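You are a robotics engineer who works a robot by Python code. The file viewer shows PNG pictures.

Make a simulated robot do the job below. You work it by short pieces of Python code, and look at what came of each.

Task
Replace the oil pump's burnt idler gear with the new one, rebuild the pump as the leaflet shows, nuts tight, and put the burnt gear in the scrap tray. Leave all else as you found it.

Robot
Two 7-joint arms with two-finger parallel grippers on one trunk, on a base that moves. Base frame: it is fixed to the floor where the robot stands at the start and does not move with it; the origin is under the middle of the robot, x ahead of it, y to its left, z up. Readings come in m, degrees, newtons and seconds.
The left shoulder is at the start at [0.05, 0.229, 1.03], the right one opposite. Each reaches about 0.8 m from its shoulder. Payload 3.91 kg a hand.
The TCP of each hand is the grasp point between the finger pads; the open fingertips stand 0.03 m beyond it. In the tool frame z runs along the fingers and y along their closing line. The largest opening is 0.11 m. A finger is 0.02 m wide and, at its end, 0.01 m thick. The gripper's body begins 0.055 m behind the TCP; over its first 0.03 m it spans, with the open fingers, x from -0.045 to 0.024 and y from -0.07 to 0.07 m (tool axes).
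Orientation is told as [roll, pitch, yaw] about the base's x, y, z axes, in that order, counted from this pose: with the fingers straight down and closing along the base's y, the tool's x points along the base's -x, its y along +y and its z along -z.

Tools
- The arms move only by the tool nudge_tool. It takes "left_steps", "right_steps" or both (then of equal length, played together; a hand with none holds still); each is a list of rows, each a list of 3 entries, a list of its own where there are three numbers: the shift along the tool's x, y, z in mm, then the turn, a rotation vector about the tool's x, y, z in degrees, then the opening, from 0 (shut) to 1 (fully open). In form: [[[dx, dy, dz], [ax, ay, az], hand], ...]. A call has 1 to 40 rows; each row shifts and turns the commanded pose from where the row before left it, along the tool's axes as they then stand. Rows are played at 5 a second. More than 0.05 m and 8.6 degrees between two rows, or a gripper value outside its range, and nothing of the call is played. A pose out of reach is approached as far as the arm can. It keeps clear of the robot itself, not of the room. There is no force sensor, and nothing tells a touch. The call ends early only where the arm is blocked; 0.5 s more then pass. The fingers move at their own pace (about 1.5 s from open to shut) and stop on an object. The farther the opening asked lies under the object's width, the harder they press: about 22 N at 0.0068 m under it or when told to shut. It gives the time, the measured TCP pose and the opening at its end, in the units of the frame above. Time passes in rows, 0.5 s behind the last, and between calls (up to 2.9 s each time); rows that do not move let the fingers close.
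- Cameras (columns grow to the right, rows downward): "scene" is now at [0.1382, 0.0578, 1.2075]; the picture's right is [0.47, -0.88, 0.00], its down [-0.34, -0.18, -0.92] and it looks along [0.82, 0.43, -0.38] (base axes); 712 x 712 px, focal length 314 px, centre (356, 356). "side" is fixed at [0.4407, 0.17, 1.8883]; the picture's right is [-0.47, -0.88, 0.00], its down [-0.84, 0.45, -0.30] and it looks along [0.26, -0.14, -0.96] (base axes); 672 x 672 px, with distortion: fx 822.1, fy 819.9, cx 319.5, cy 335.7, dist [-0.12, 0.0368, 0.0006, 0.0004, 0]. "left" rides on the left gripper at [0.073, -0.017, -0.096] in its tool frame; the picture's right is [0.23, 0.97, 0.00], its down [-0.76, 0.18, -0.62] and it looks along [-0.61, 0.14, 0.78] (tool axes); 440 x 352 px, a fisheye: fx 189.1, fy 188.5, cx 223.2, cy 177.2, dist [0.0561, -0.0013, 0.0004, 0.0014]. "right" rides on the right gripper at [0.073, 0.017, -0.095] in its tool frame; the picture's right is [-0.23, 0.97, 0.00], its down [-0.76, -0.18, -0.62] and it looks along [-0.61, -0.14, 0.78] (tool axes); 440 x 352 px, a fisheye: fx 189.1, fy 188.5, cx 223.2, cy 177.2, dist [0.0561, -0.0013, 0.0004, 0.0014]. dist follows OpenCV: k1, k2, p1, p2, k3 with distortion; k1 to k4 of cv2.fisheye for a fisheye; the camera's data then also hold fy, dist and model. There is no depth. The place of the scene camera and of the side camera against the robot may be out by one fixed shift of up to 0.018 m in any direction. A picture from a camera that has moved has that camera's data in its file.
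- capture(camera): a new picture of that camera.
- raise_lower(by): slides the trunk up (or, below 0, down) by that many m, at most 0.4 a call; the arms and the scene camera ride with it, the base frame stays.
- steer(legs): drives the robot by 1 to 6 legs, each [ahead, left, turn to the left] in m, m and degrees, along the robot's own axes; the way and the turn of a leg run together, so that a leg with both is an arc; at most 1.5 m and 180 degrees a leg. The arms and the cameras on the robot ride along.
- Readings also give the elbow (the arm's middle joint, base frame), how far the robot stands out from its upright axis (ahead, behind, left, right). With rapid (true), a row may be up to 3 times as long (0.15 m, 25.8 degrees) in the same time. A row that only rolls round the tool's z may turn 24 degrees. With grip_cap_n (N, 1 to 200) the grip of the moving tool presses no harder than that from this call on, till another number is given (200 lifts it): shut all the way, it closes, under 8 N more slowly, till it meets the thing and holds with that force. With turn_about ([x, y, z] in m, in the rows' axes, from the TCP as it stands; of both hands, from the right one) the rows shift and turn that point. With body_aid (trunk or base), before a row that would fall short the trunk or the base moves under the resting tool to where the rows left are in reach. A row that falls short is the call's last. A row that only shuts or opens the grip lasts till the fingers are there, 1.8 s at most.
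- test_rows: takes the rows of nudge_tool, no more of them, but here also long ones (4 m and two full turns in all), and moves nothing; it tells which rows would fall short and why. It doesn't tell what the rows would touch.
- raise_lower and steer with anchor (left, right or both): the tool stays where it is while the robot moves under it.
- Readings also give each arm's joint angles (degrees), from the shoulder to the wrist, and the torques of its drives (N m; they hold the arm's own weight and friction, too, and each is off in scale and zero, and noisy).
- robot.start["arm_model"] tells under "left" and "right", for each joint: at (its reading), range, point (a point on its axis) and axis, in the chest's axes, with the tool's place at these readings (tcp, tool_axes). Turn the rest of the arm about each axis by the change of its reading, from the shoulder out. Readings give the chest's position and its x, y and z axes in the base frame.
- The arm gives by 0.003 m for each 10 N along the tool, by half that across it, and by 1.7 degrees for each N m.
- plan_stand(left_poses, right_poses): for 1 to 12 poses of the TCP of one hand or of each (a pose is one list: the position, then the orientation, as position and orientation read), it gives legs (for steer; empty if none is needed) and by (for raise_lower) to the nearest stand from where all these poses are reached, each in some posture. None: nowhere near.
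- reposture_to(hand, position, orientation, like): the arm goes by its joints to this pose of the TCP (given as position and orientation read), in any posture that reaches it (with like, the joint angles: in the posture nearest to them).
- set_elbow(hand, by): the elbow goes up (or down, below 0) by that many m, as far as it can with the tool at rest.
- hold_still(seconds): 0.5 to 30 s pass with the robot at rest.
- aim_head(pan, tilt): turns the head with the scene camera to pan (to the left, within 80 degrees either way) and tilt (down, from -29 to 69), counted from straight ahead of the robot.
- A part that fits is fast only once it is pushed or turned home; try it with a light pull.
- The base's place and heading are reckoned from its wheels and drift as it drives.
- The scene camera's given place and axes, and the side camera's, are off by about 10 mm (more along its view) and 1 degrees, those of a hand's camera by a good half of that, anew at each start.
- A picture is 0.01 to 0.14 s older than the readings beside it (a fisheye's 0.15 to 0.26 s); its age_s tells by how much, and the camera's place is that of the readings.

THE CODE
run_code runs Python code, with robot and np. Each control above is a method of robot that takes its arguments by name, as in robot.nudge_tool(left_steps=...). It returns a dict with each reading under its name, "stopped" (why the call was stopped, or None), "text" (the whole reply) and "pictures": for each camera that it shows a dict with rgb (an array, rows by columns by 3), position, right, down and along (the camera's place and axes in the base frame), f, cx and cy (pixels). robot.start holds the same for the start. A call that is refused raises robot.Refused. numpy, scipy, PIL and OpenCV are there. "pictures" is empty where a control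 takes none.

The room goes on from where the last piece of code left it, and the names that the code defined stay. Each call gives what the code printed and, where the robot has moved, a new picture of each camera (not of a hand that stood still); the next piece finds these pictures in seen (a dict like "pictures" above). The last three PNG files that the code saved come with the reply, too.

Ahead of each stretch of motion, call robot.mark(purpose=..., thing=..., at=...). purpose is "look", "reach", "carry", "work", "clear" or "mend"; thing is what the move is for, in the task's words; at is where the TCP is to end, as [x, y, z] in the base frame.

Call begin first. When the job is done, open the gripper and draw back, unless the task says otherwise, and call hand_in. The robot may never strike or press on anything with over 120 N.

Request:
begin()

```text
The code runs in /workdir/runs/start0.
time_s: 0.0
left_position: [0.3393, 0.2437, 1.051]
left_orientation: [0.1, 0.0, 0.0]
left_gripper_width: 0.1098
left_joint angles: [-14.7, 132.4, 40.9, 115.9, -45.0, 87.9, -133.9]
left_joint torques: [8.55, 6.44, 2.9, -4.09, -0.06, -0.06, -0.04]
left_elbow: [0.1216, 0.447, 1.2382]
right_position: [0.4155, -0.0301, 1.1416]
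right_orientation: [0.1, 0.0, 0.0]
right_gripper_width: 0.1099
right_joint angles: [122.0, 12.3, -77.9, 73.0, -63.0, 115.2, -109.6]
right_joint torques: [9.01, 1.54, 4.54, -1.32, 0.05, 0.03, 0.0]
right_elbow: [0.3069, -0.2743, 1.1949]
trunk travel left (down, up): [-0.25, 0.253]
robot x, y, heading: [0.0012, -0.0038, -0.1]
stands out: [0.46, 0.295, 0.523, 0.343]
chest position: [0.0001, 0.0005, 1.0301]
chest axes: [[1.0, 0.0, 0.0], [0.0, 1.0, 0.0], [0.0, 0.0, 1.0]]
head pan, tilt: [27.9, 22.4]
at 0 s; pictures: scene, right, left, side
```

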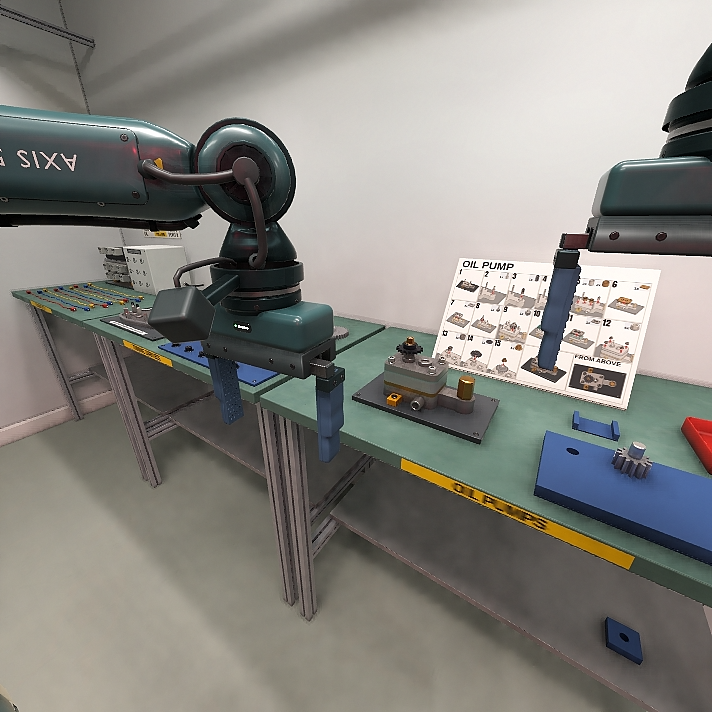

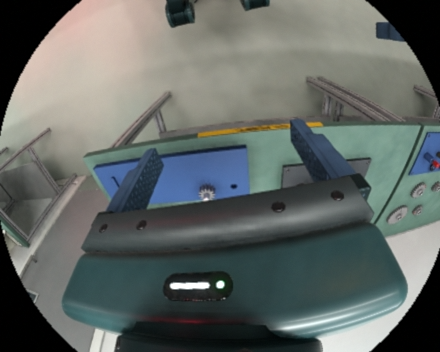

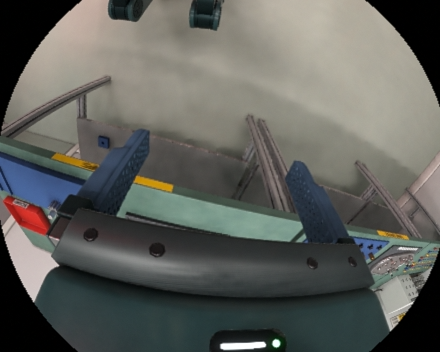

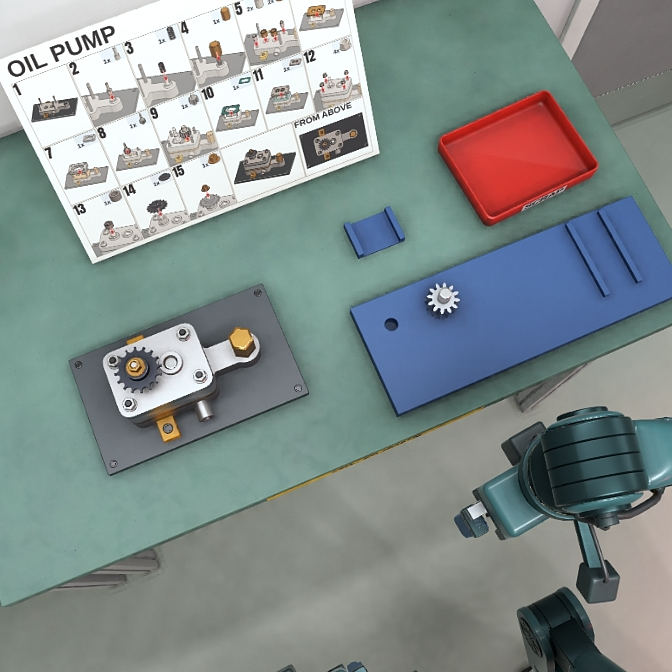

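```python
import numpy as np, cv2, json
from PIL import Image
S=robot.start
print(S.keys())
for k,v in S['pictures'].items():
    print(k,{a:(b if a!='rgb' else b.shape) for a,b in v.items()})
print(json.dumps(S['arm_model'],default=str))
def crop(img,x0,y0,x1,y1,s,name):
    im=Image.fromarray(img[y0:y1,x0:x1]).resize((int((x1-x0)*s),int((y1-y0)*s)),Image.LANCZOS); im.save(name)
side=S['pictures']['side']['rgb']; sc=S['pictures']['scene']['rgb']
crop(side,0,0,390,270,4,'a.png')
crop(side,50,270,330,490,5,'b.png')
crop(sc,340,240,680,460,4.5,'c.png')
```

```text
dict_keys(['stopped', 'text', 'time_s', 'left_position', 'left_orientation', 'left_gripper_width', 'left_joint angles', 'left_joint torques', 'left_elbow', 'right_position', 'right_orientation', 'right_gripper_width', 'right_joint angles', 'right_joint torques', 'right_elbow', 'trunk travel left (down, up)', 'robot x, y, heading', 'stands out', 'chest position', 'chest axes', 'head pan, tilt', 'pictures', 'arm_model'])
scene {'position': array([0.1382, 0.0578, 1.2075]), 'right': array([ 0.4685, -0.8835,  0.    ]), 'down': array([-0.3362, -0.1783, -0.9247]), 'along': array([ 0.817 ,  0.4332, -0.3806]), 'f': 313.8, 'cx': 356.0, 'cy': 356.0, 'age_s': 0.026, 'rgb': (712, 712, 3)}
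right {'position': array([ 0.341 , -0.012 ,  1.2376]), 'right': array([2.276e-01, 9.737e-01, 4.000e-04]), 'down': array([ 0.7621, -0.1784,  0.6225]), 'along': array([ 0.6062, -0.1414, -0.7827]), 'f': 189.1, 'cx': 223.2, 'cy': 177.2, 'fy': 188.5, 'dist': array([ 0.0561, -0.0013,  0.0004,  0.0014]), 'model': 'fisheye', 'age_s': 0.224, 'rgb': (352, 440, 3)}
left {'position': array([0.265 , 0.2264, 1.1464]), 'right': array([-2.266e-01,  9.740e-01, -7.000e-04]), 'down': array([0.7617, 0.1777, 0.6231]), 'along': array([ 0.607 ,  0.1407, -0.7822]), 'f': 189.1, 'cx': 223.2, 'cy': 177.2, 'fy': 188.5, 'dist': array([ 0.0561, -0.0013,  0.0004,  0.0014]), 'model': 'fisheye', 'age_s': 0.181, 'rgb': (352, 440, 3)}
side {'position': array([0.4407, 0.17  , 1.8883]), 'right': array([-0.4708, -0.8823,  0.    ]), 'down': array([-0.8429,  0.4497, -0.2954]), 'along': array([ 0.2607, -0.1391, -0.9554]), 'f': 822.1, 'cx': 319.5, 'cy': 335.7, 'fy': 819.9, 'dist': array([-0.12  ,  0.0368,  0.0006,  0.0004,  0.    ]), 'model': 'radial', 'age_s': 0.063, 'rgb': (672, 672, 3)}
{"left": {"at": [-14.72, 132.35, 40.95, 115.92, -44.98, 87.92, -133.89], "range": [[-66.0, 170.0], [-23.0, 147.0], [-147.0, 147.0], [2.0, 144.0], [-164.0, 164.0], [-115.0, 115.0], [-172.0, 172.0]], "point": [[0.05, 0.1646, 0.0], [0.05, 0.229, 0.0], [0.0659, 0.2977, 0.0606], [0.1201, 0.4493, 0.2075], [0.1972, 0.3896, 0.2182], [0.3386, 0.2427, 0.2108], [0.3386, 0.2427, 0.1558]], "axis": [[0.0, -1.0, 0.0], [0.9672, 0.0, -0.2541], [-0.1712, -0.739, -0.6516], [0.492, 0.5088, -0.7064], [-0.6929, 0.7201, 0.0361], [0.7206, 0.6934, 0.0], [-0.0001, 0.0001, 1.0]], "slides": [false, false, false, false, false, false, false], "tcp": [0.3386, 0.2427, 0.0208], "tool_axes": [[-1.0, -0.0001, -0.0001], [-0.0001, 1.0, -0.0001], [0.0001, -0.0001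, -1.0]]}, "right": {"at": [121.98, 12.29, -77.91, 73.03, -62.99, 115.16, -109.64], "range": [[-66.0, 170.0], [-23.0, 147.0], [-147.0, 147.0], [2.0, 144.0], [-164.0, 164.0], [-115.0, 115.0], [-172.0, 172.0]], "point": [[0.05, -0.1646, 0.0], [0.05, -0.229, 0.0], [0.1271, -0.2488, 0.0481], [0.3082, -0.2759, 0.1662], [0.353, -0.2038, 0.2154], [0.4151, -0.03, 0.3024], [0.4151, -0.03, 0.2474]], "axis": [[0.0, -1.0, 0.0], [0.5297, 0.0, -0.8482], [0.8288, -0.2129, 0.5175], [-0.5557, -0.2047, 0.8058], [0.3047, 0.8516, 0.4265], [-0.9415, 0.3369, -0.0002], [0.0006, 0.0013, -1.0]], "slides": [false, false, false, false, false, false, false], "tcp": [0.4152, -0.0298, 0.1124], "tool_axes": [[-1.0, 0.0009, -0.0006], [0.0009, 1.0, 0.0013], [0.0006, 0.0013, -1.0]]}}
at 0 s; pictures: a.png, b.png, c.png
```

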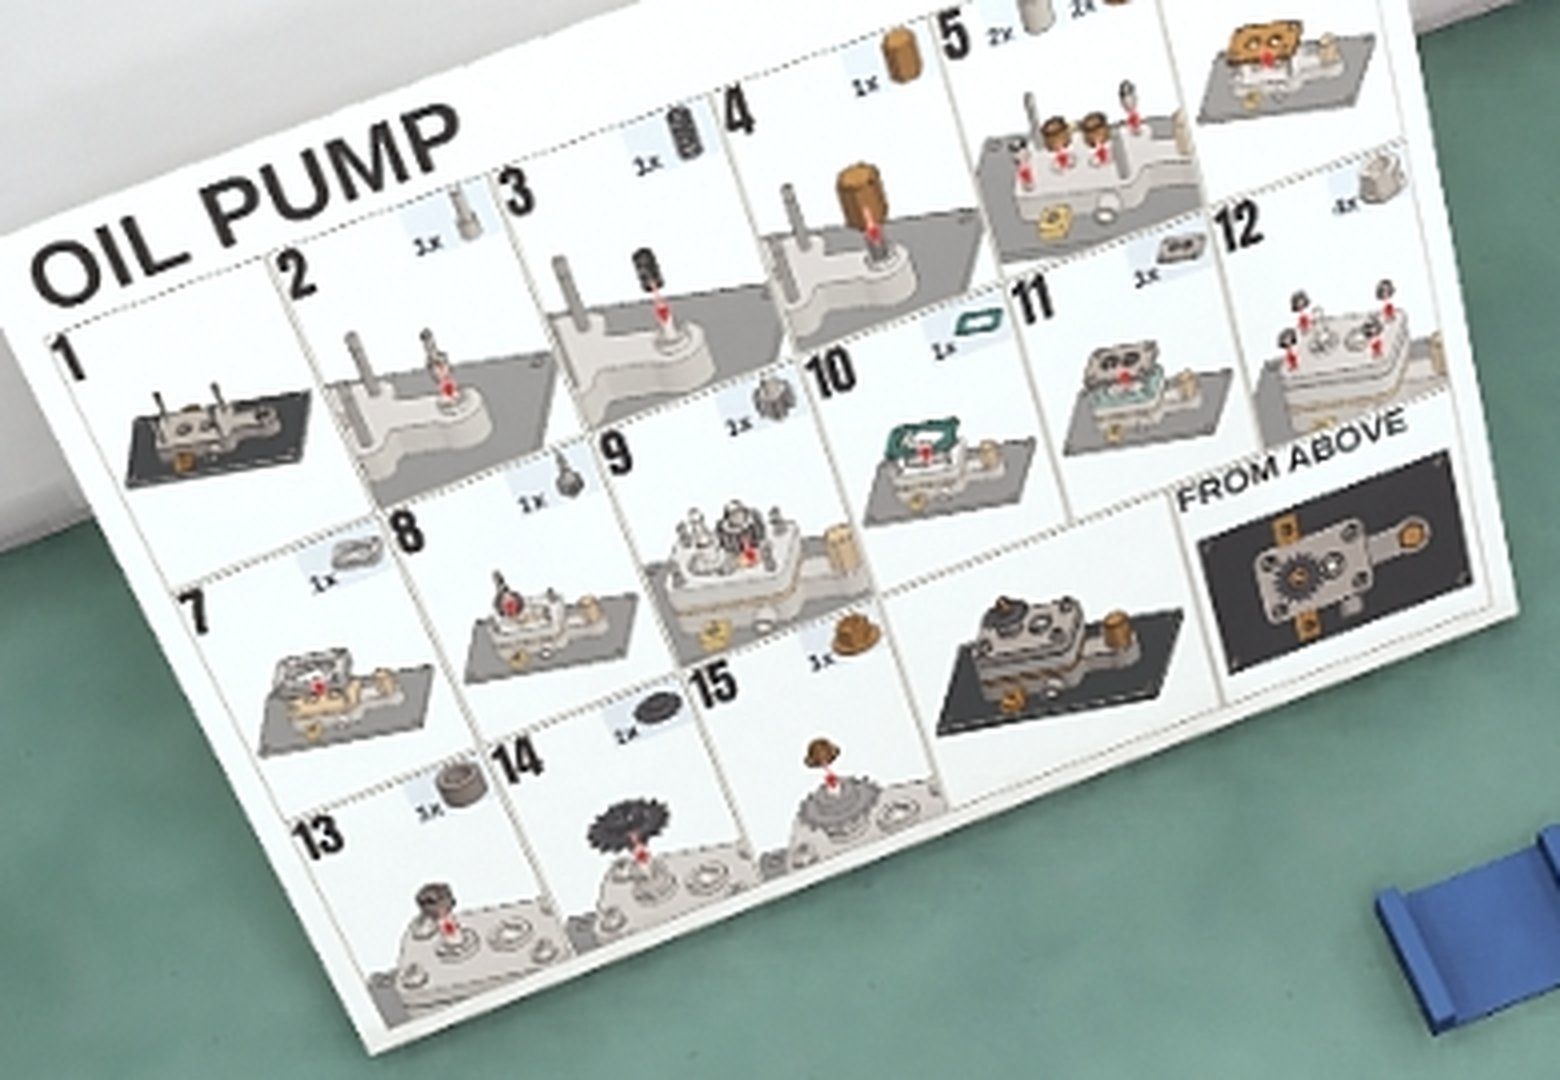

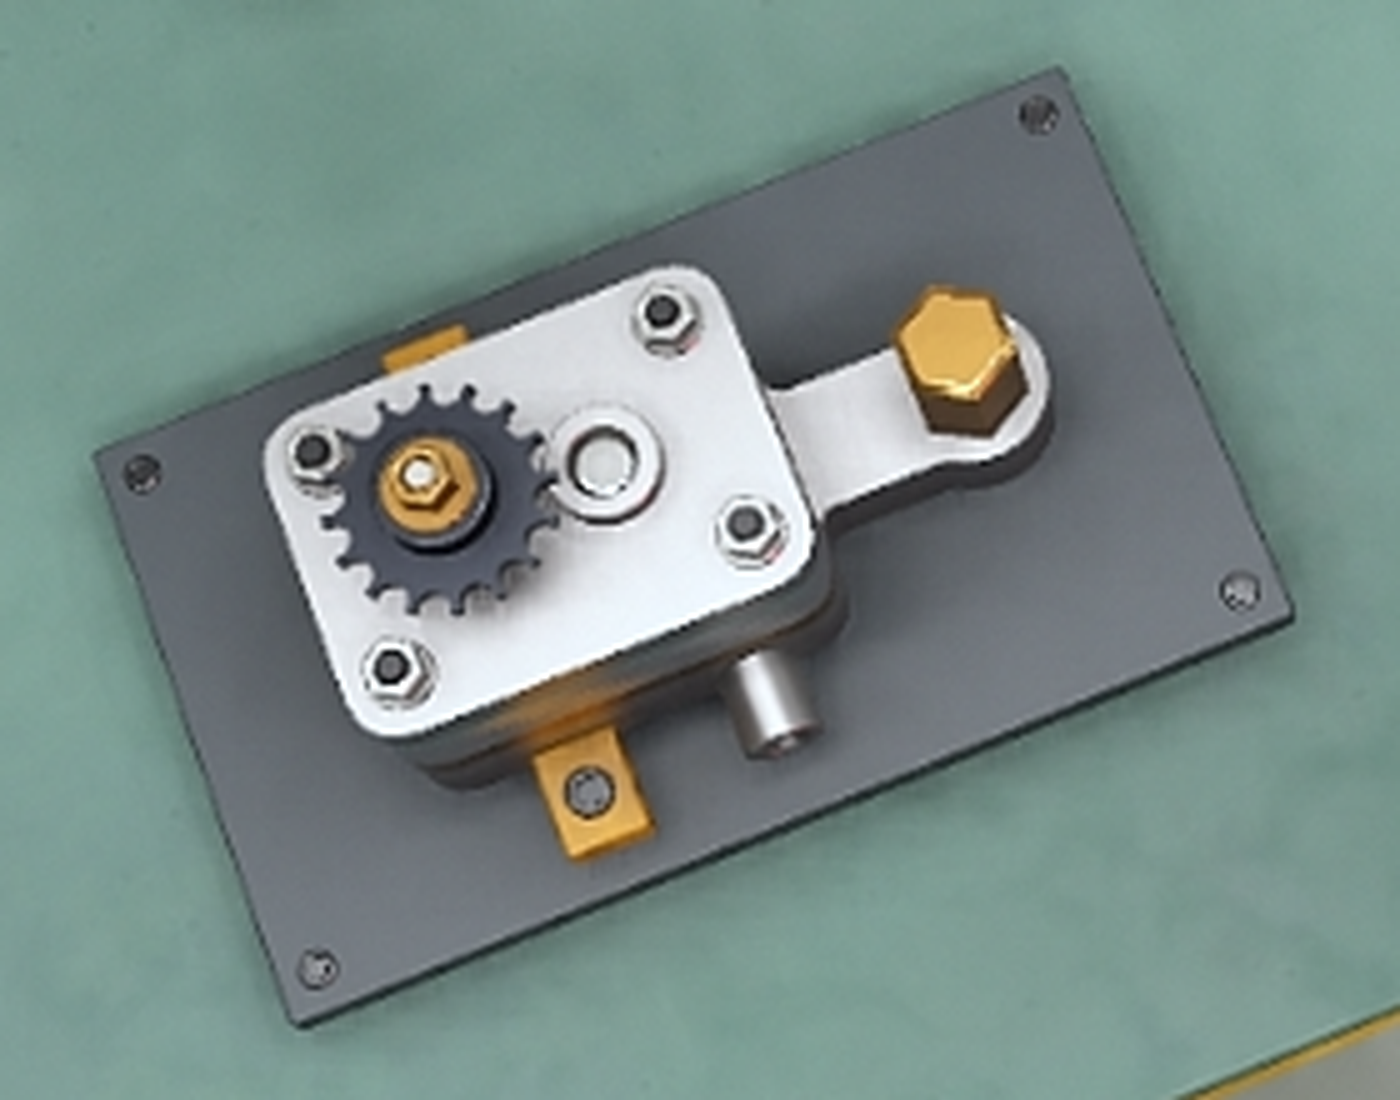

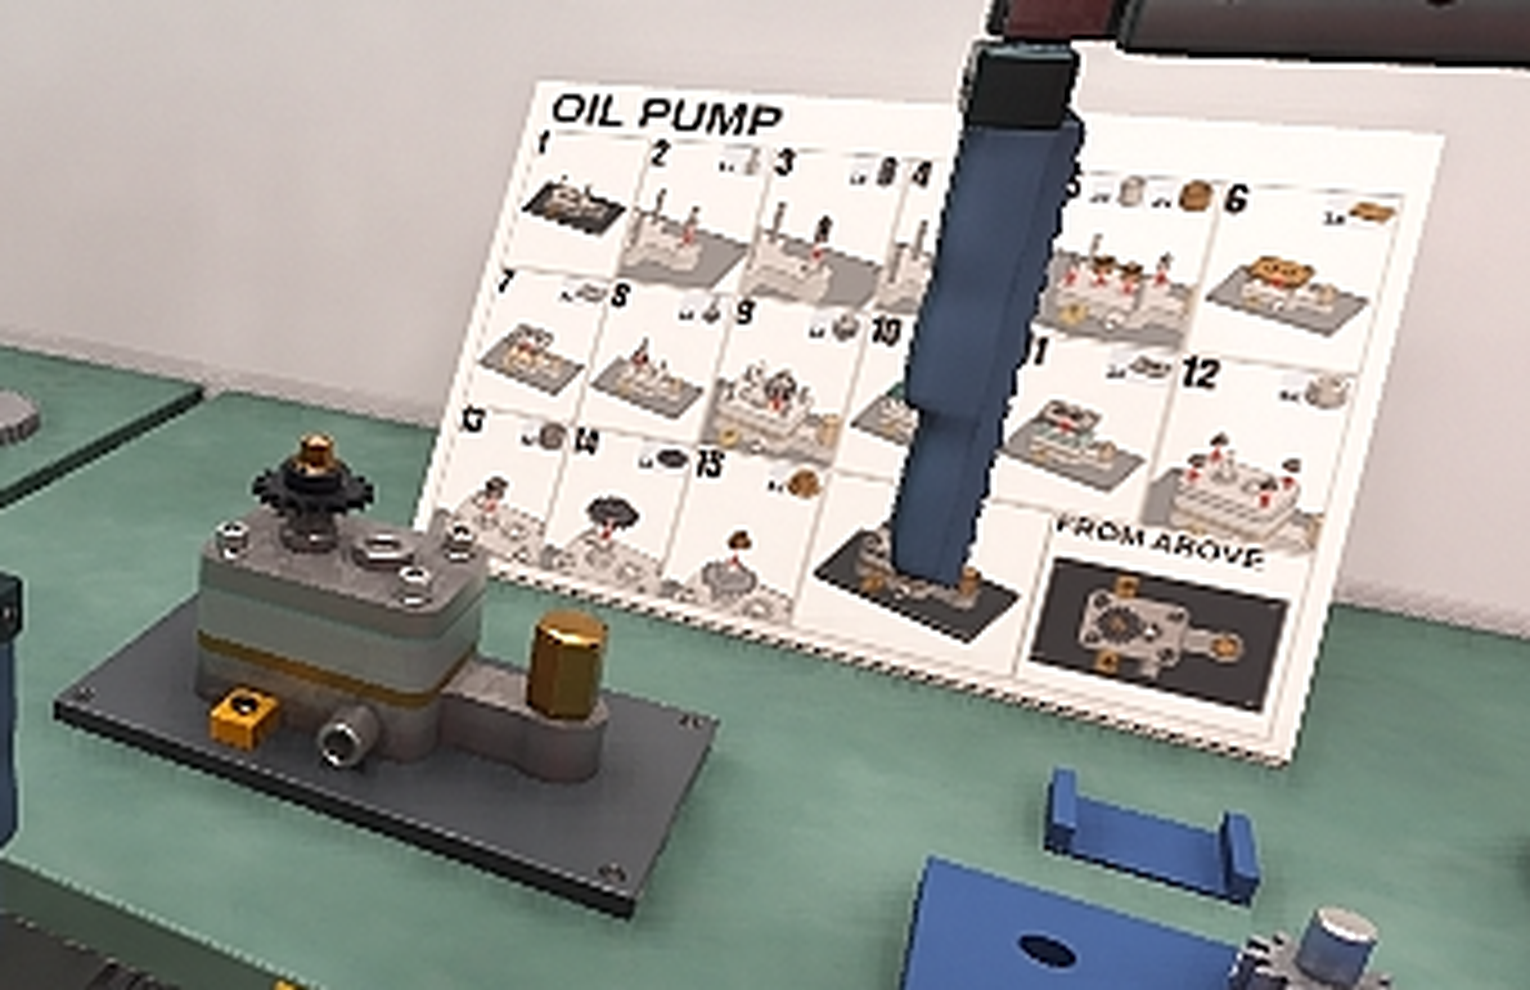

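```python
from scipy.spatial.transform import Rotation as Rot
from scipy.optimize import least_squares
def Kmat(c): return np.array([[c['f'],0,c['cx']],[0,c.get('fy',c['f']),c['cy']],[0,0,1.]])
def Rcam(c):
    R=np.array([c['right'],c['down'],c['along']],float)
    u,s,vt=np.linalg.svd(R); return u@vt
def ray(c,uv):
    p=np.array(uv,float).reshape(1,1,2); K=Kmat(c)
    m=c.get('model')
    if m=='fisheye': n=cv2.fisheye.undistortPoints(p,K,np.array(c['dist'],float))[0,0]
    elif m=='radial': n=cv2.undistortPointsIter(p,K,np.array(c['dist'],float),None,None,(3,100,1e-9))[0,0]
    else: n=np.array([(uv[0]-c['cx'])/c['f'],(uv[1]-c['cy'])/c['f']])
    d=Rcam(c).T@np.array([n[0],n[1],1.]); return np.array(c['position'],float),d/np.linalg.norm(d)
def proj(c,P):
    P=np.atleast_2d(np.array(P,float)); q=(P-c['position'])@Rcam(c).T
    m=c.get('model'); fx=c['f']; fy=c.get('fy',fx)
    if m=='fisheye':
        r=np.hypot(q[:,0],q[:,1]); th=np.arctan2(r,q[:,2]); k=c['dist']
        td=th*(1+k[0]*th**2+k[1]*th**4+k[2]*th**6+k[3]*th**8); s=td/np.maximum(r,1e-12)
        x=q[:,0]*s;y=q[:,1]*s
    else:
        x=q[:,0]/q[:,2]; y=q[:,1]/q[:,2]
        if m=='radial':
            k1,k2,p1,p2,k3=c['dist']; r2=x*x+y*y; f=1+k1*r2+k2*r2**2+k3*r2**3
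            x,y=x*f+2*p1*x*y+p2*(r2+2*x*x), y*f+p1*(r2+2*y*y)+2*p2*x*y
    return np.stack([fx*x+c['cx'],fy*y+c['cy']],1)
def onz(c,uv,z):
    o,d=ray(c,uv); return o+d*(z-o[2])/d[2]
def tri(*obs):
    A=np.zeros((3,3));b=np.zeros(3);rs=[ray(c,uv) for c,uv in obs]
    for o,d in rs:
        M=np.eye(3)-np.outer(d,d);A+=M;b+=M@o
    P=np.linalg.solve(A,b)
    return P,[float(np.linalg.norm(np.cross(P-o,d))) for o,d in rs]
np.set_printoptions(precision=4,suppress=True,linewidth=160)
cS=S['pictures']['side']; cH=S['pictures']['scene']
b=lambda x,y:(50+x/5-0.5,270+y/5-0.5)
c_=lambda x,y:(340+x/4.5-0.5,240+y/4.5-0.5)
pts={'plateNL':(b(297,1022),c_(55,703)),'plateNR':(b(1294,612),c_(632,900)),'plateFR':(b(1060,68),c_(718,720)),
'cap':(b(950,340),c_(570,628)),'shaft':(b(420,473),c_(316,438)),'nutNL':(b(390,668),c_(232,530)),'nutNR':(b(744,524),c_(415,577)),'nutFR':(b(661,311),c_(460,533)),
'idl':(b(604,463),c_(382,546)),'clamp':(b(590,790),c_(245,705)),'hole':((391,324),c_(1046,950)),'newgear':((445,294),c_(1343,926)),'matFL':((351,307),c_(932,858))}
for k,(a,h) in pts.items(): print(k,*tri((cS,a),(cH,h)))
crop(side,330,70,672,430,4,'a.png')
crop(sc,520,380,712,680,4,'b.png')
crop(side,100,0,385,200,5.5,'c.png')
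```

```text
plateNL [0.6819 0.3477 0.8574] [0.008225989164041212, 0.008225989164041209]
plateNR [0.6629 0.0732 0.8484] [0.005797337823561698, 0.005797337823561654]
plateFR [0.8249 0.0575 0.8532] [0.0043134450245303465, 0.004313445024530338]
cap [0.7473 0.1225 0.9229] [0.0052582451569242, 0.0052582451569242175]
shaft [0.7532 0.2477 0.9912] [0.006040623742769771, 0.006040623742769747]
nutNL [0.728  0.2776 0.9475] [0.006520048464865378, 0.006520048464865498]
nutNR [0.722  0.1878 0.9443] [0.005679007716736291, 0.005679007716736346]
nutFR [0.7793 0.1821 0.9457] [0.005262470132324255, 0.005262470132324276]
idl [0.7515 0.2113 0.9436] [0.006012585495121236, 0.00601258549512133]
clamp [0.6982 0.2546 0.8728] [0.007415863160553999, 0.007415863160553961]
hole [ 0.6923 -0.0677  0.8561] [0.0035093215187976187, 0.0035093215187976317]
newgear [ 0.6844 -0.1406  0.9   ] [0.0016809738848233458, 0.0016809738848233132]
matFL [ 0.7376 -0.0317  0.8568] [0.00415259873615945, 0.00415259873615946]
at 0 s; pictures: a.png, b.png, c.png
```

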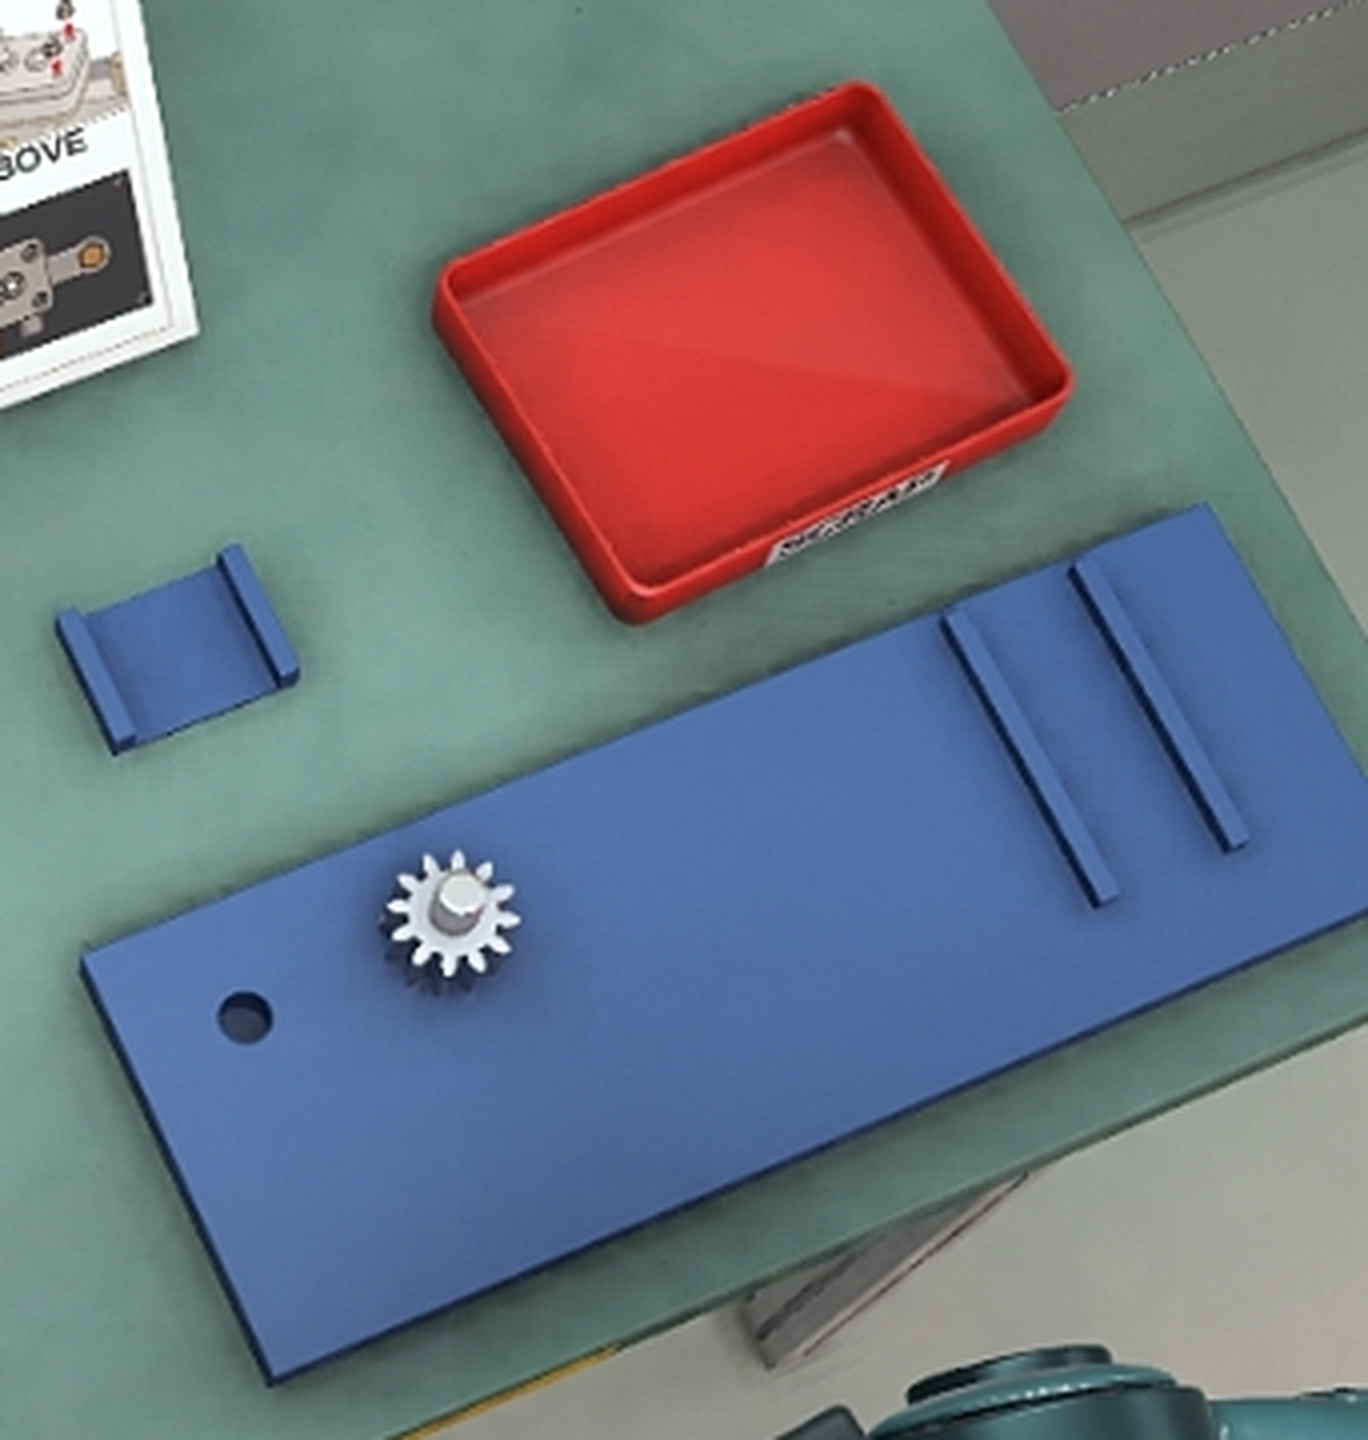

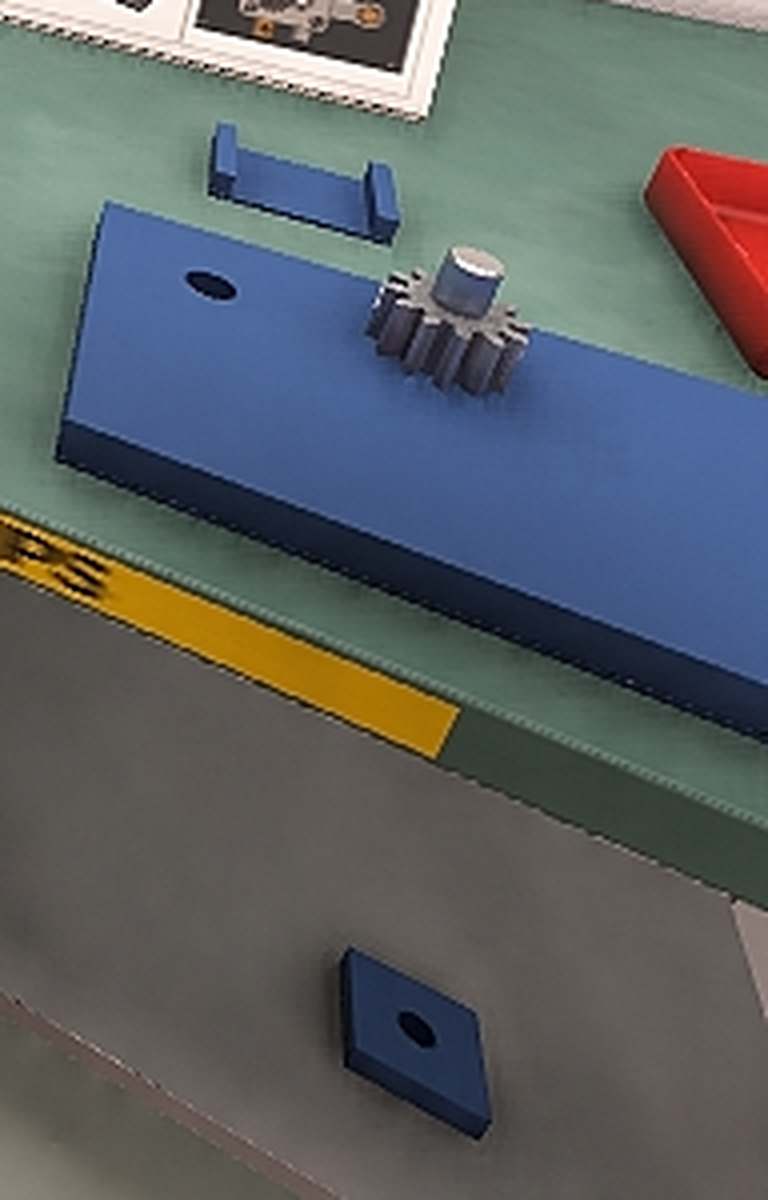

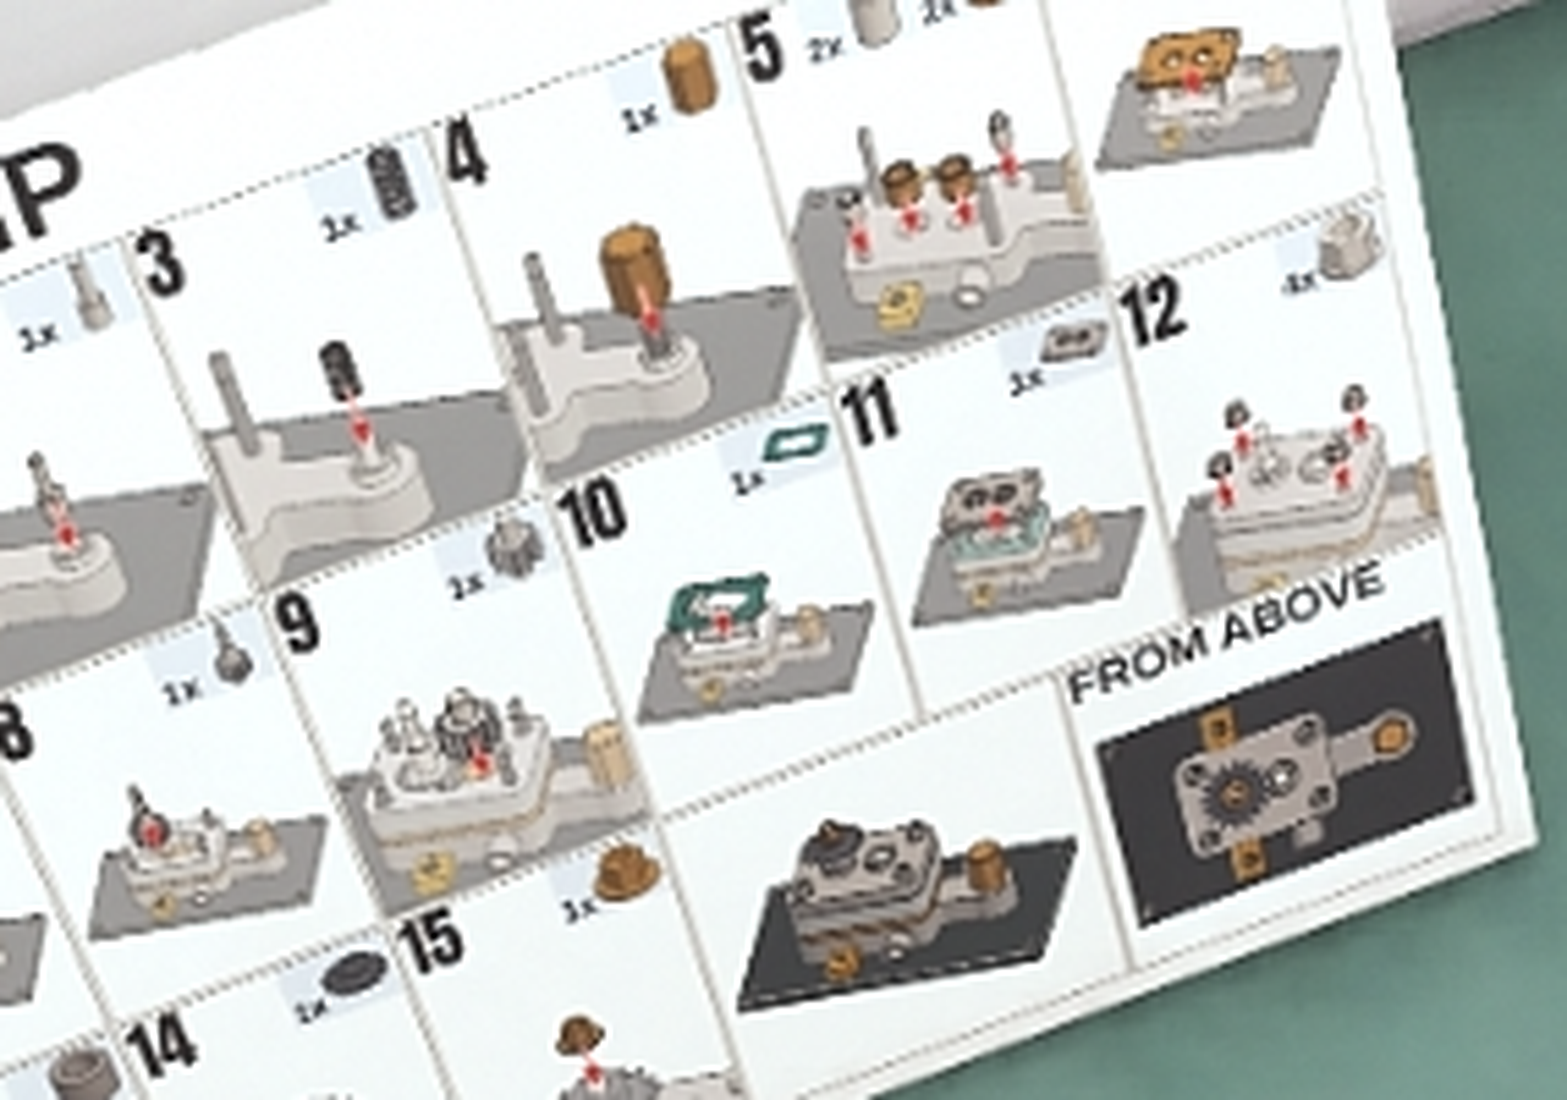

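```python
zt=0.838
for n,uv in {'edge1':(0,604),'edge2':(268,498),'edge3':(482,406),'edge4':(672,322),'leafL':(93,263),'leafR':(380,153)}.items(): print(n,onz(cS,uv,zt))
a4=lambda x,y:(330+x/4-0.5,70+y/4-0.5)
for n,(uv,z) in {'matFL':(a4(84,958),.857),'matNL':(a4(272,1375),.857),'matFR':(a4(1205,503),.857),'rib1F':(a4(955,610),.867),'rib1N':(a4(1108,895),.867),'rib2F':(a4(1086,560),.867),'rib2N':(a4(1240,838),.867),
 'r1F':(a4(68,611),.85),'r1N':(a4(125,738),.85),'r2F':(a4(231,549),.85),'r2N':(a4(290,672),.85),'tray1':(a4(440,275),.87),'tray2':(a4(860,83),.87),'tray3':(a4(1073,382),.87),'tray4':(a4(635,598),.87)}.items(): print(n,onz(cS,uv,z))
cL=S['pictures']['left']; cR=S['pictures']['right']
print('wheels',onz(cL,(130,15),0.03),onz(cL,(205,25),0.03),onz(cR,(180,22),0.03),onz(cR,(255,6),0.03))
print('leg',onz(cH,(308,620),0.0),onz(cH,(290,605),0.0))
print('leaf top',tri((cS,(0,58)),(cH,c_(535,84))))
AM=S['arm_model']
def fk(hand,q,chest=None,allpts=False):
    m=AM[hand]; T=np.eye(4); pts=[]
    for i in range(7):
        p=np.array(m['point'][i]); a=np.array(m['axis'][i]); a=a/np.linalg.norm(a)
        pts.append(T[:3,:3]@p+T[:3,3])
        R=Rot.from_rotvec(a*np.radians(q[i]-m['at'][i])).as_matrix()
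        Ti=np.eye(4); Ti[:3,:3]=R; Ti[:3,3]=p-R@p; T=T@Ti
    P=T[:3,:3]@np.array(m['tcp'])+T[:3,3]; R=T[:3,:3]@np.array(m['tool_axes']).T
    c=np.zeros(3) if chest is None else np.array(chest)
    return (P+c,R,np.array(pts)+c) if allpts else (P+c,R)
for h in ('left','right'):
    p=np.array(AM[h]['point']); print(h,np.linalg.norm(p[3]-p[1]),np.linalg.norm(p[5]-p[3]))
crop(cR['rgb'],0,0,440,352,3,'a.png'); crop(sc,130,180,400,480,4,'b.png');crop(sc,500,20,712,400,3.5,'c.png')
```

```text
edge1 [0.6051 0.5346 0.838 ]
edge2 [0.5677 0.1761 0.838 ]
edge3 [ 0.5419 -0.1252  0.838 ]
edge4 [ 0.5169 -0.4194  0.838 ]
leafL [0.9691 0.2449 0.838 ]
leafR [ 0.9309 -0.1907  0.838 ]
matFL [ 0.7355 -0.0339  0.857 ]
matNL [ 0.5834 -0.0191  0.857 ]
matFR [ 0.6989 -0.4676  0.857 ]
rib1F [ 0.7032 -0.3584  0.867 ]
rib1N [ 0.5909 -0.3465  0.867 ]
rib2F [ 0.6977 -0.4104  0.867 ]
rib2N [ 0.5866 -0.3989  0.867 ]
r1F [ 0.8519 -0.0918  0.85  ]
r1N [ 0.8008 -0.086   0.85  ]
r2F [ 0.8461 -0.1535  0.85  ]
r2N [ 0.7957 -0.1482  0.85  ]
tray1 [ 0.8975 -0.2662  0.87  ]
tray2 [ 0.8959 -0.4452  0.87  ]
tray3 [ 0.757  -0.4446  0.87  ]
tray4 [ 0.7577 -0.2606  0.87  ]
wheels [ 0.155  -0.3149  0.03  ] [0.1666 0.1058 0.03  ] [ 0.1285 -0.212   0.03  ] [0.1369 0.2165 0.03  ]
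leg [0.6202 0.4938 0.    ] [0.6276 0.5753 0.    ]
leaf top (array([1.1052, 0.2298, 1.1254]), [0.008334307148941447, 0.008334307148941357])
left 0.31064827377598603 0.30072695256660986
right 0.31062725250692347 0.30074051938506724
at 0 s; pictures: a.png, b.png, c.png
```

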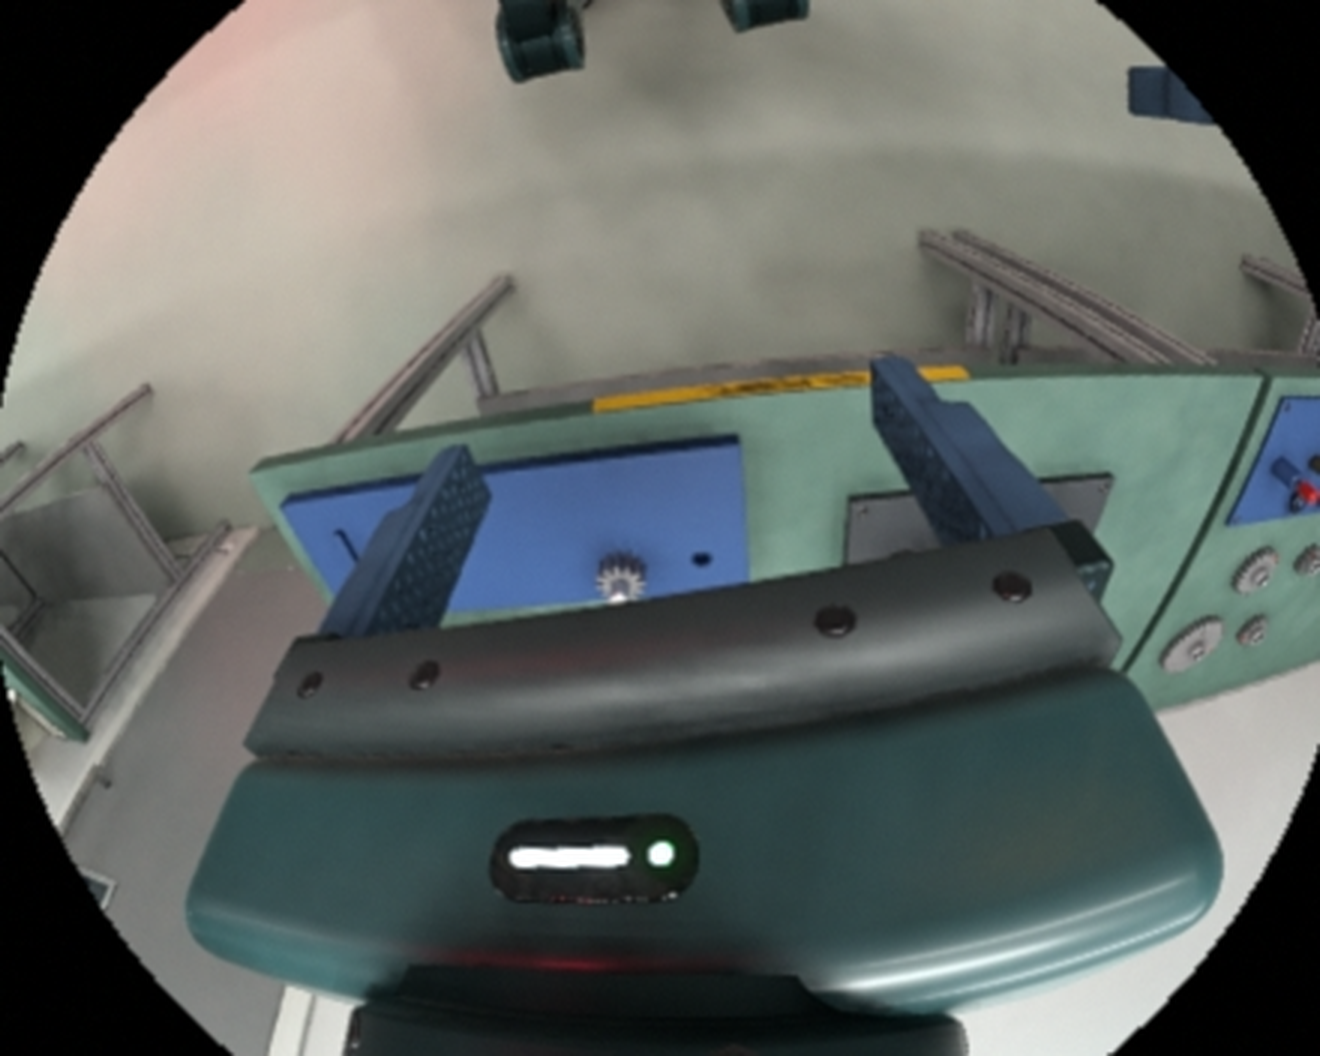

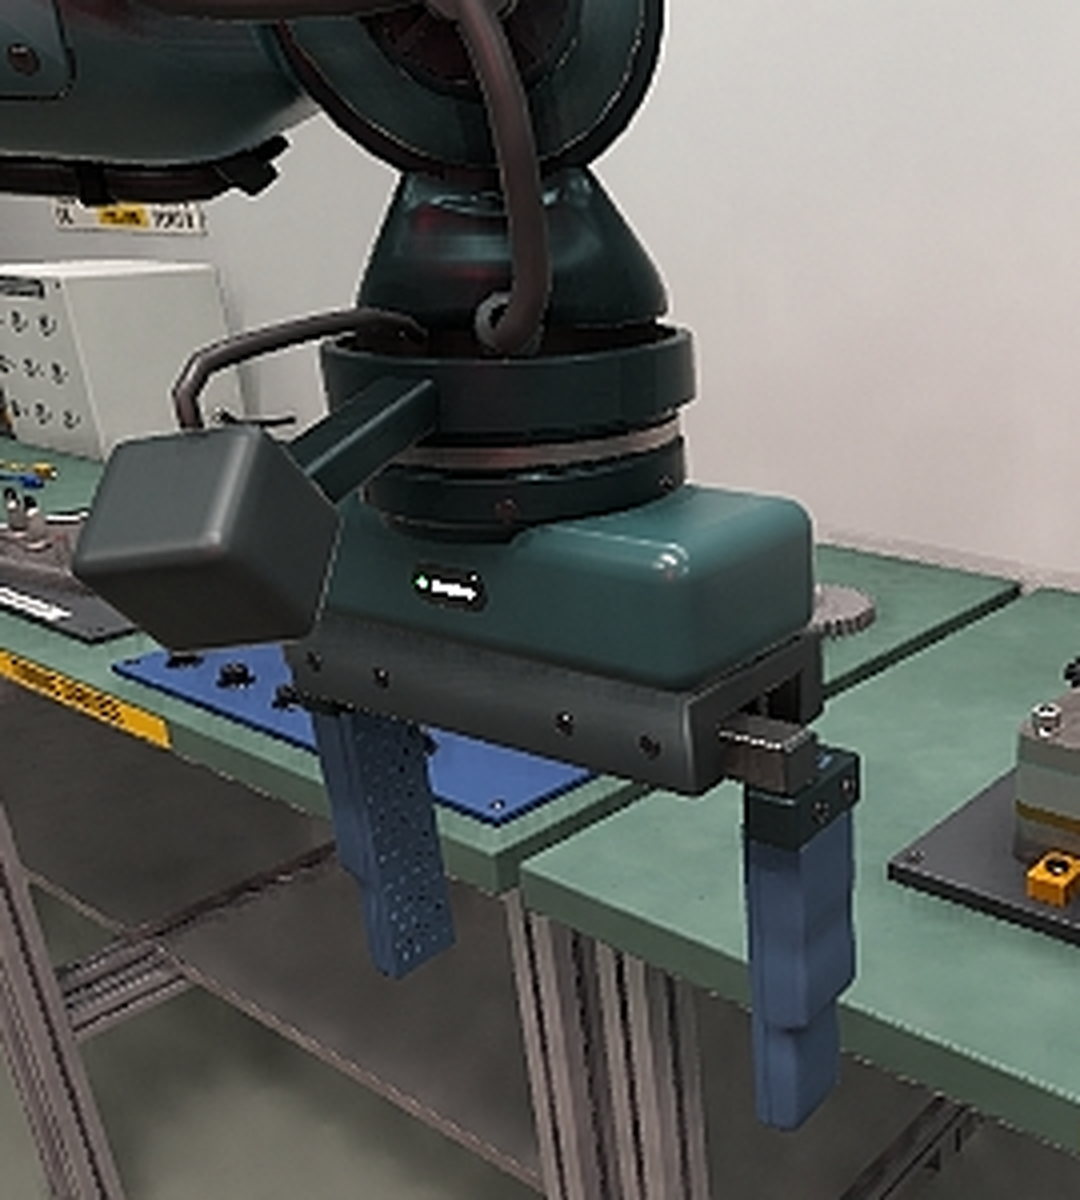

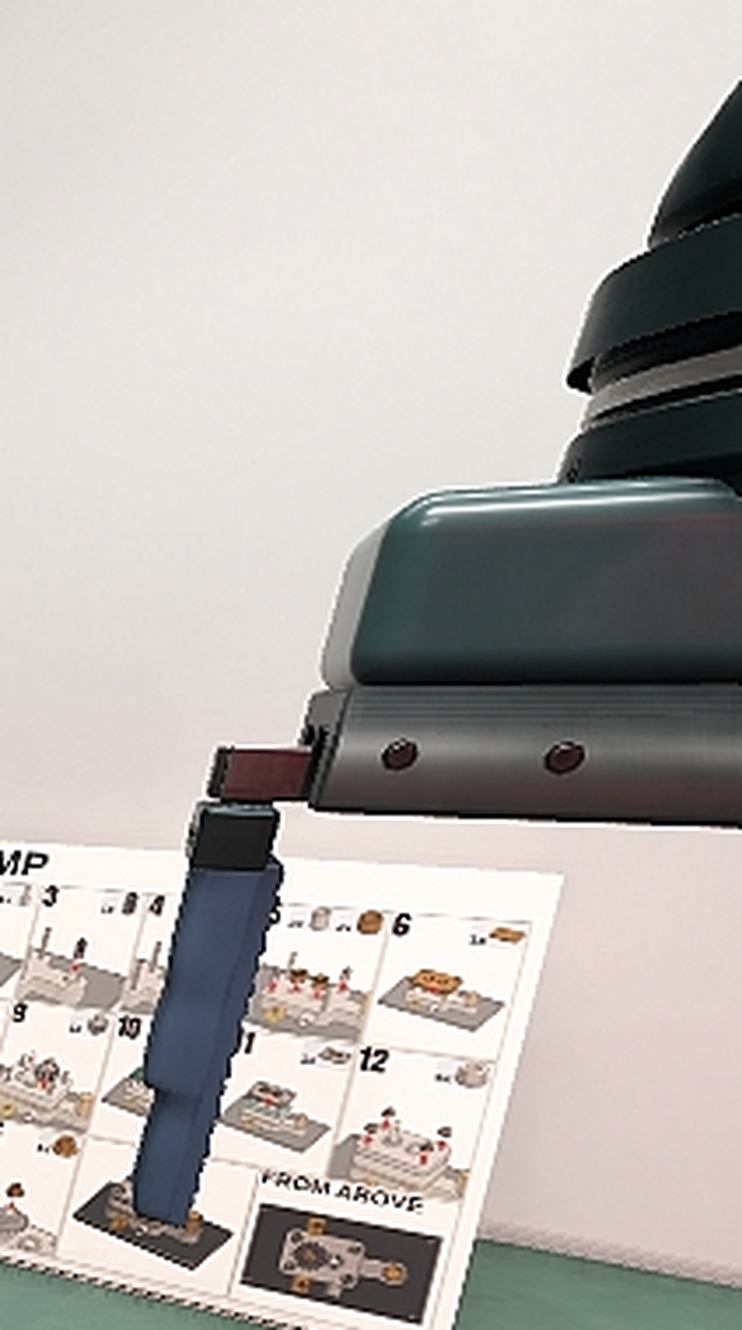

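```python
R0=np.diag([-1.,1,-1])
def Rori(o): return Rot.from_euler('xyz',o,degrees=True).as_matrix()@R0
def ori(R): return Rot.from_matrix(R@R0.T).as_euler('xyz',degrees=True)
def Rz(d): return Rot.from_euler('z',d,degrees=True).as_matrix()
def ik(hand,P,R,q0,chest,head=0,w=1e-4):
    Rb=Rz(head); Pl=Rb.T@(np.array(P)-np.array(chest)); Rl=Rb.T@R
    rg=np.array(AM[hand]['range'])
    def f(q):
        p,r=fk(hand,q); return np.r_[(p-Pl),0.2*Rot.from_matrix(r@Rl.T).as_rotvec(),w*np.radians(q-q0)]
    s=least_squares(f,np.clip(q0,rg[:,0]+.1,rg[:,1]-.1),bounds=(rg[:,0],rg[:,1])); return s.x,np.linalg.norm(s.fun[:6])
q0=np.array(S['right_joint angles'])
keys={'shaft':([0.753,0.248,1.01],-60),'shaftup':([0.753,0.248,1.07],-60),'FL':([0.785,0.272,0.97],-60),'NR':([0.722,0.188,0.97],-60),'mat':([0.62,-0.08,0.89],-90),'ribs':([0.645,-0.38,0.9],-95),'rest':([0.825,-0.12,0.88],-95),'tray':([0.80,-0.31,0.92],-95)}
for bx,by,hd,h in [(0.28,0.24,-5,1.03),(0.28,0.24,-5,1.10),(0.28,0.22,-5,1.15)]:
    print(bx,by,hd,h)
    for k,(P,y) in keys.items():
        q,e=ik('right',P,Rori([0,0,y]),q0,[bx,by,h],hd,1e-3); print('  ',k,np.round(q),round(e,4))
print(robot.plan_stand(right_poses=[list(P)+[0,0,y] for P,y in keys.values()],left_poses=[[0.753,0.27,0.975]+list(ori(np.array([[0,0,1],[-1,0,0],[0,-1,0]]).T))])['text'])
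```

```text
0.28 0.24 -5 1.03
   shaft [113.   1. -91.  67. -69.  98. -58.] 0.0
   shaftup [118.  -2. -89.  57. -66. 105. -62.] 0.0
   FL [108.  -6. -93.  55. -73.  96. -63.] 0.0
   NR [110.  15. -92.  88. -71.  94. -53.] 0.0
   mat [103.  71. -95. 123. -82.  94. -42.] 0.0
   ribs [104.  79. -96.  72. -90.  98. -97.] 0.0
   rest [ 98.  41. -97.  66. -84.  91. -65.] 0.0
   tray [102.  46. -98.  38. -85.  97. -98.] 0.0
0.28 0.24 -5 1.1
   shaft [106.   3. -94.  73. -74.  92. -55.] 0.0
   shaftup [112.   1. -91.  68. -69.  97. -58.] 0.0
   FL [101.  -4. -96.  61. -77.  90. -61.] 0.0
   NR [102.  16. -94.  92. -78.  89. -50.] 0.0
   mat [ 95.  71. -99. 124. -91.  85. -42.] 0.0
   ribs [  97.   80. -101.   74.  -88.   87.  -97.] 0.0
   rest [ 91.  41. -99.  67. -86.  83. -65.] 0.0
   tray [ 94.  48. -98.  42. -84.  89. -97.] 0.0
0.28 0.22 -5 1.15
   shaft [101.  -0. -96.  72. -78.  88. -54.] 0.0
   shaftup [107.  -1. -93.  69. -73.  93. -55.] 0.0
   FL [ 96.  -8. -98.  58. -80.  86. -60.] 0.0
   NR [ 97.  13. -96.  90. -84.  85. -48.] 0.0
   mat [  87.   67. -101.  123.  -99.   79.  -38.] 0.0
   ribs [  92.   80. -104.   77.  -87.   79.  -93.] 0.0
   rest [  87.   39. -100.   66.  -88.   78.  -63.] 0.0
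   tray [ 89.  49. -99.  47. -84.  83. -92.] 0.0
solution.py:74: UserWarning: Gimbal lock detected. Setting third angle to zero since it is not possible to uniquely determine all angles.
legs: [[0.375, 0.15, 0.0]]
by: 0.2
at 0 s; pictures: scene, side
```

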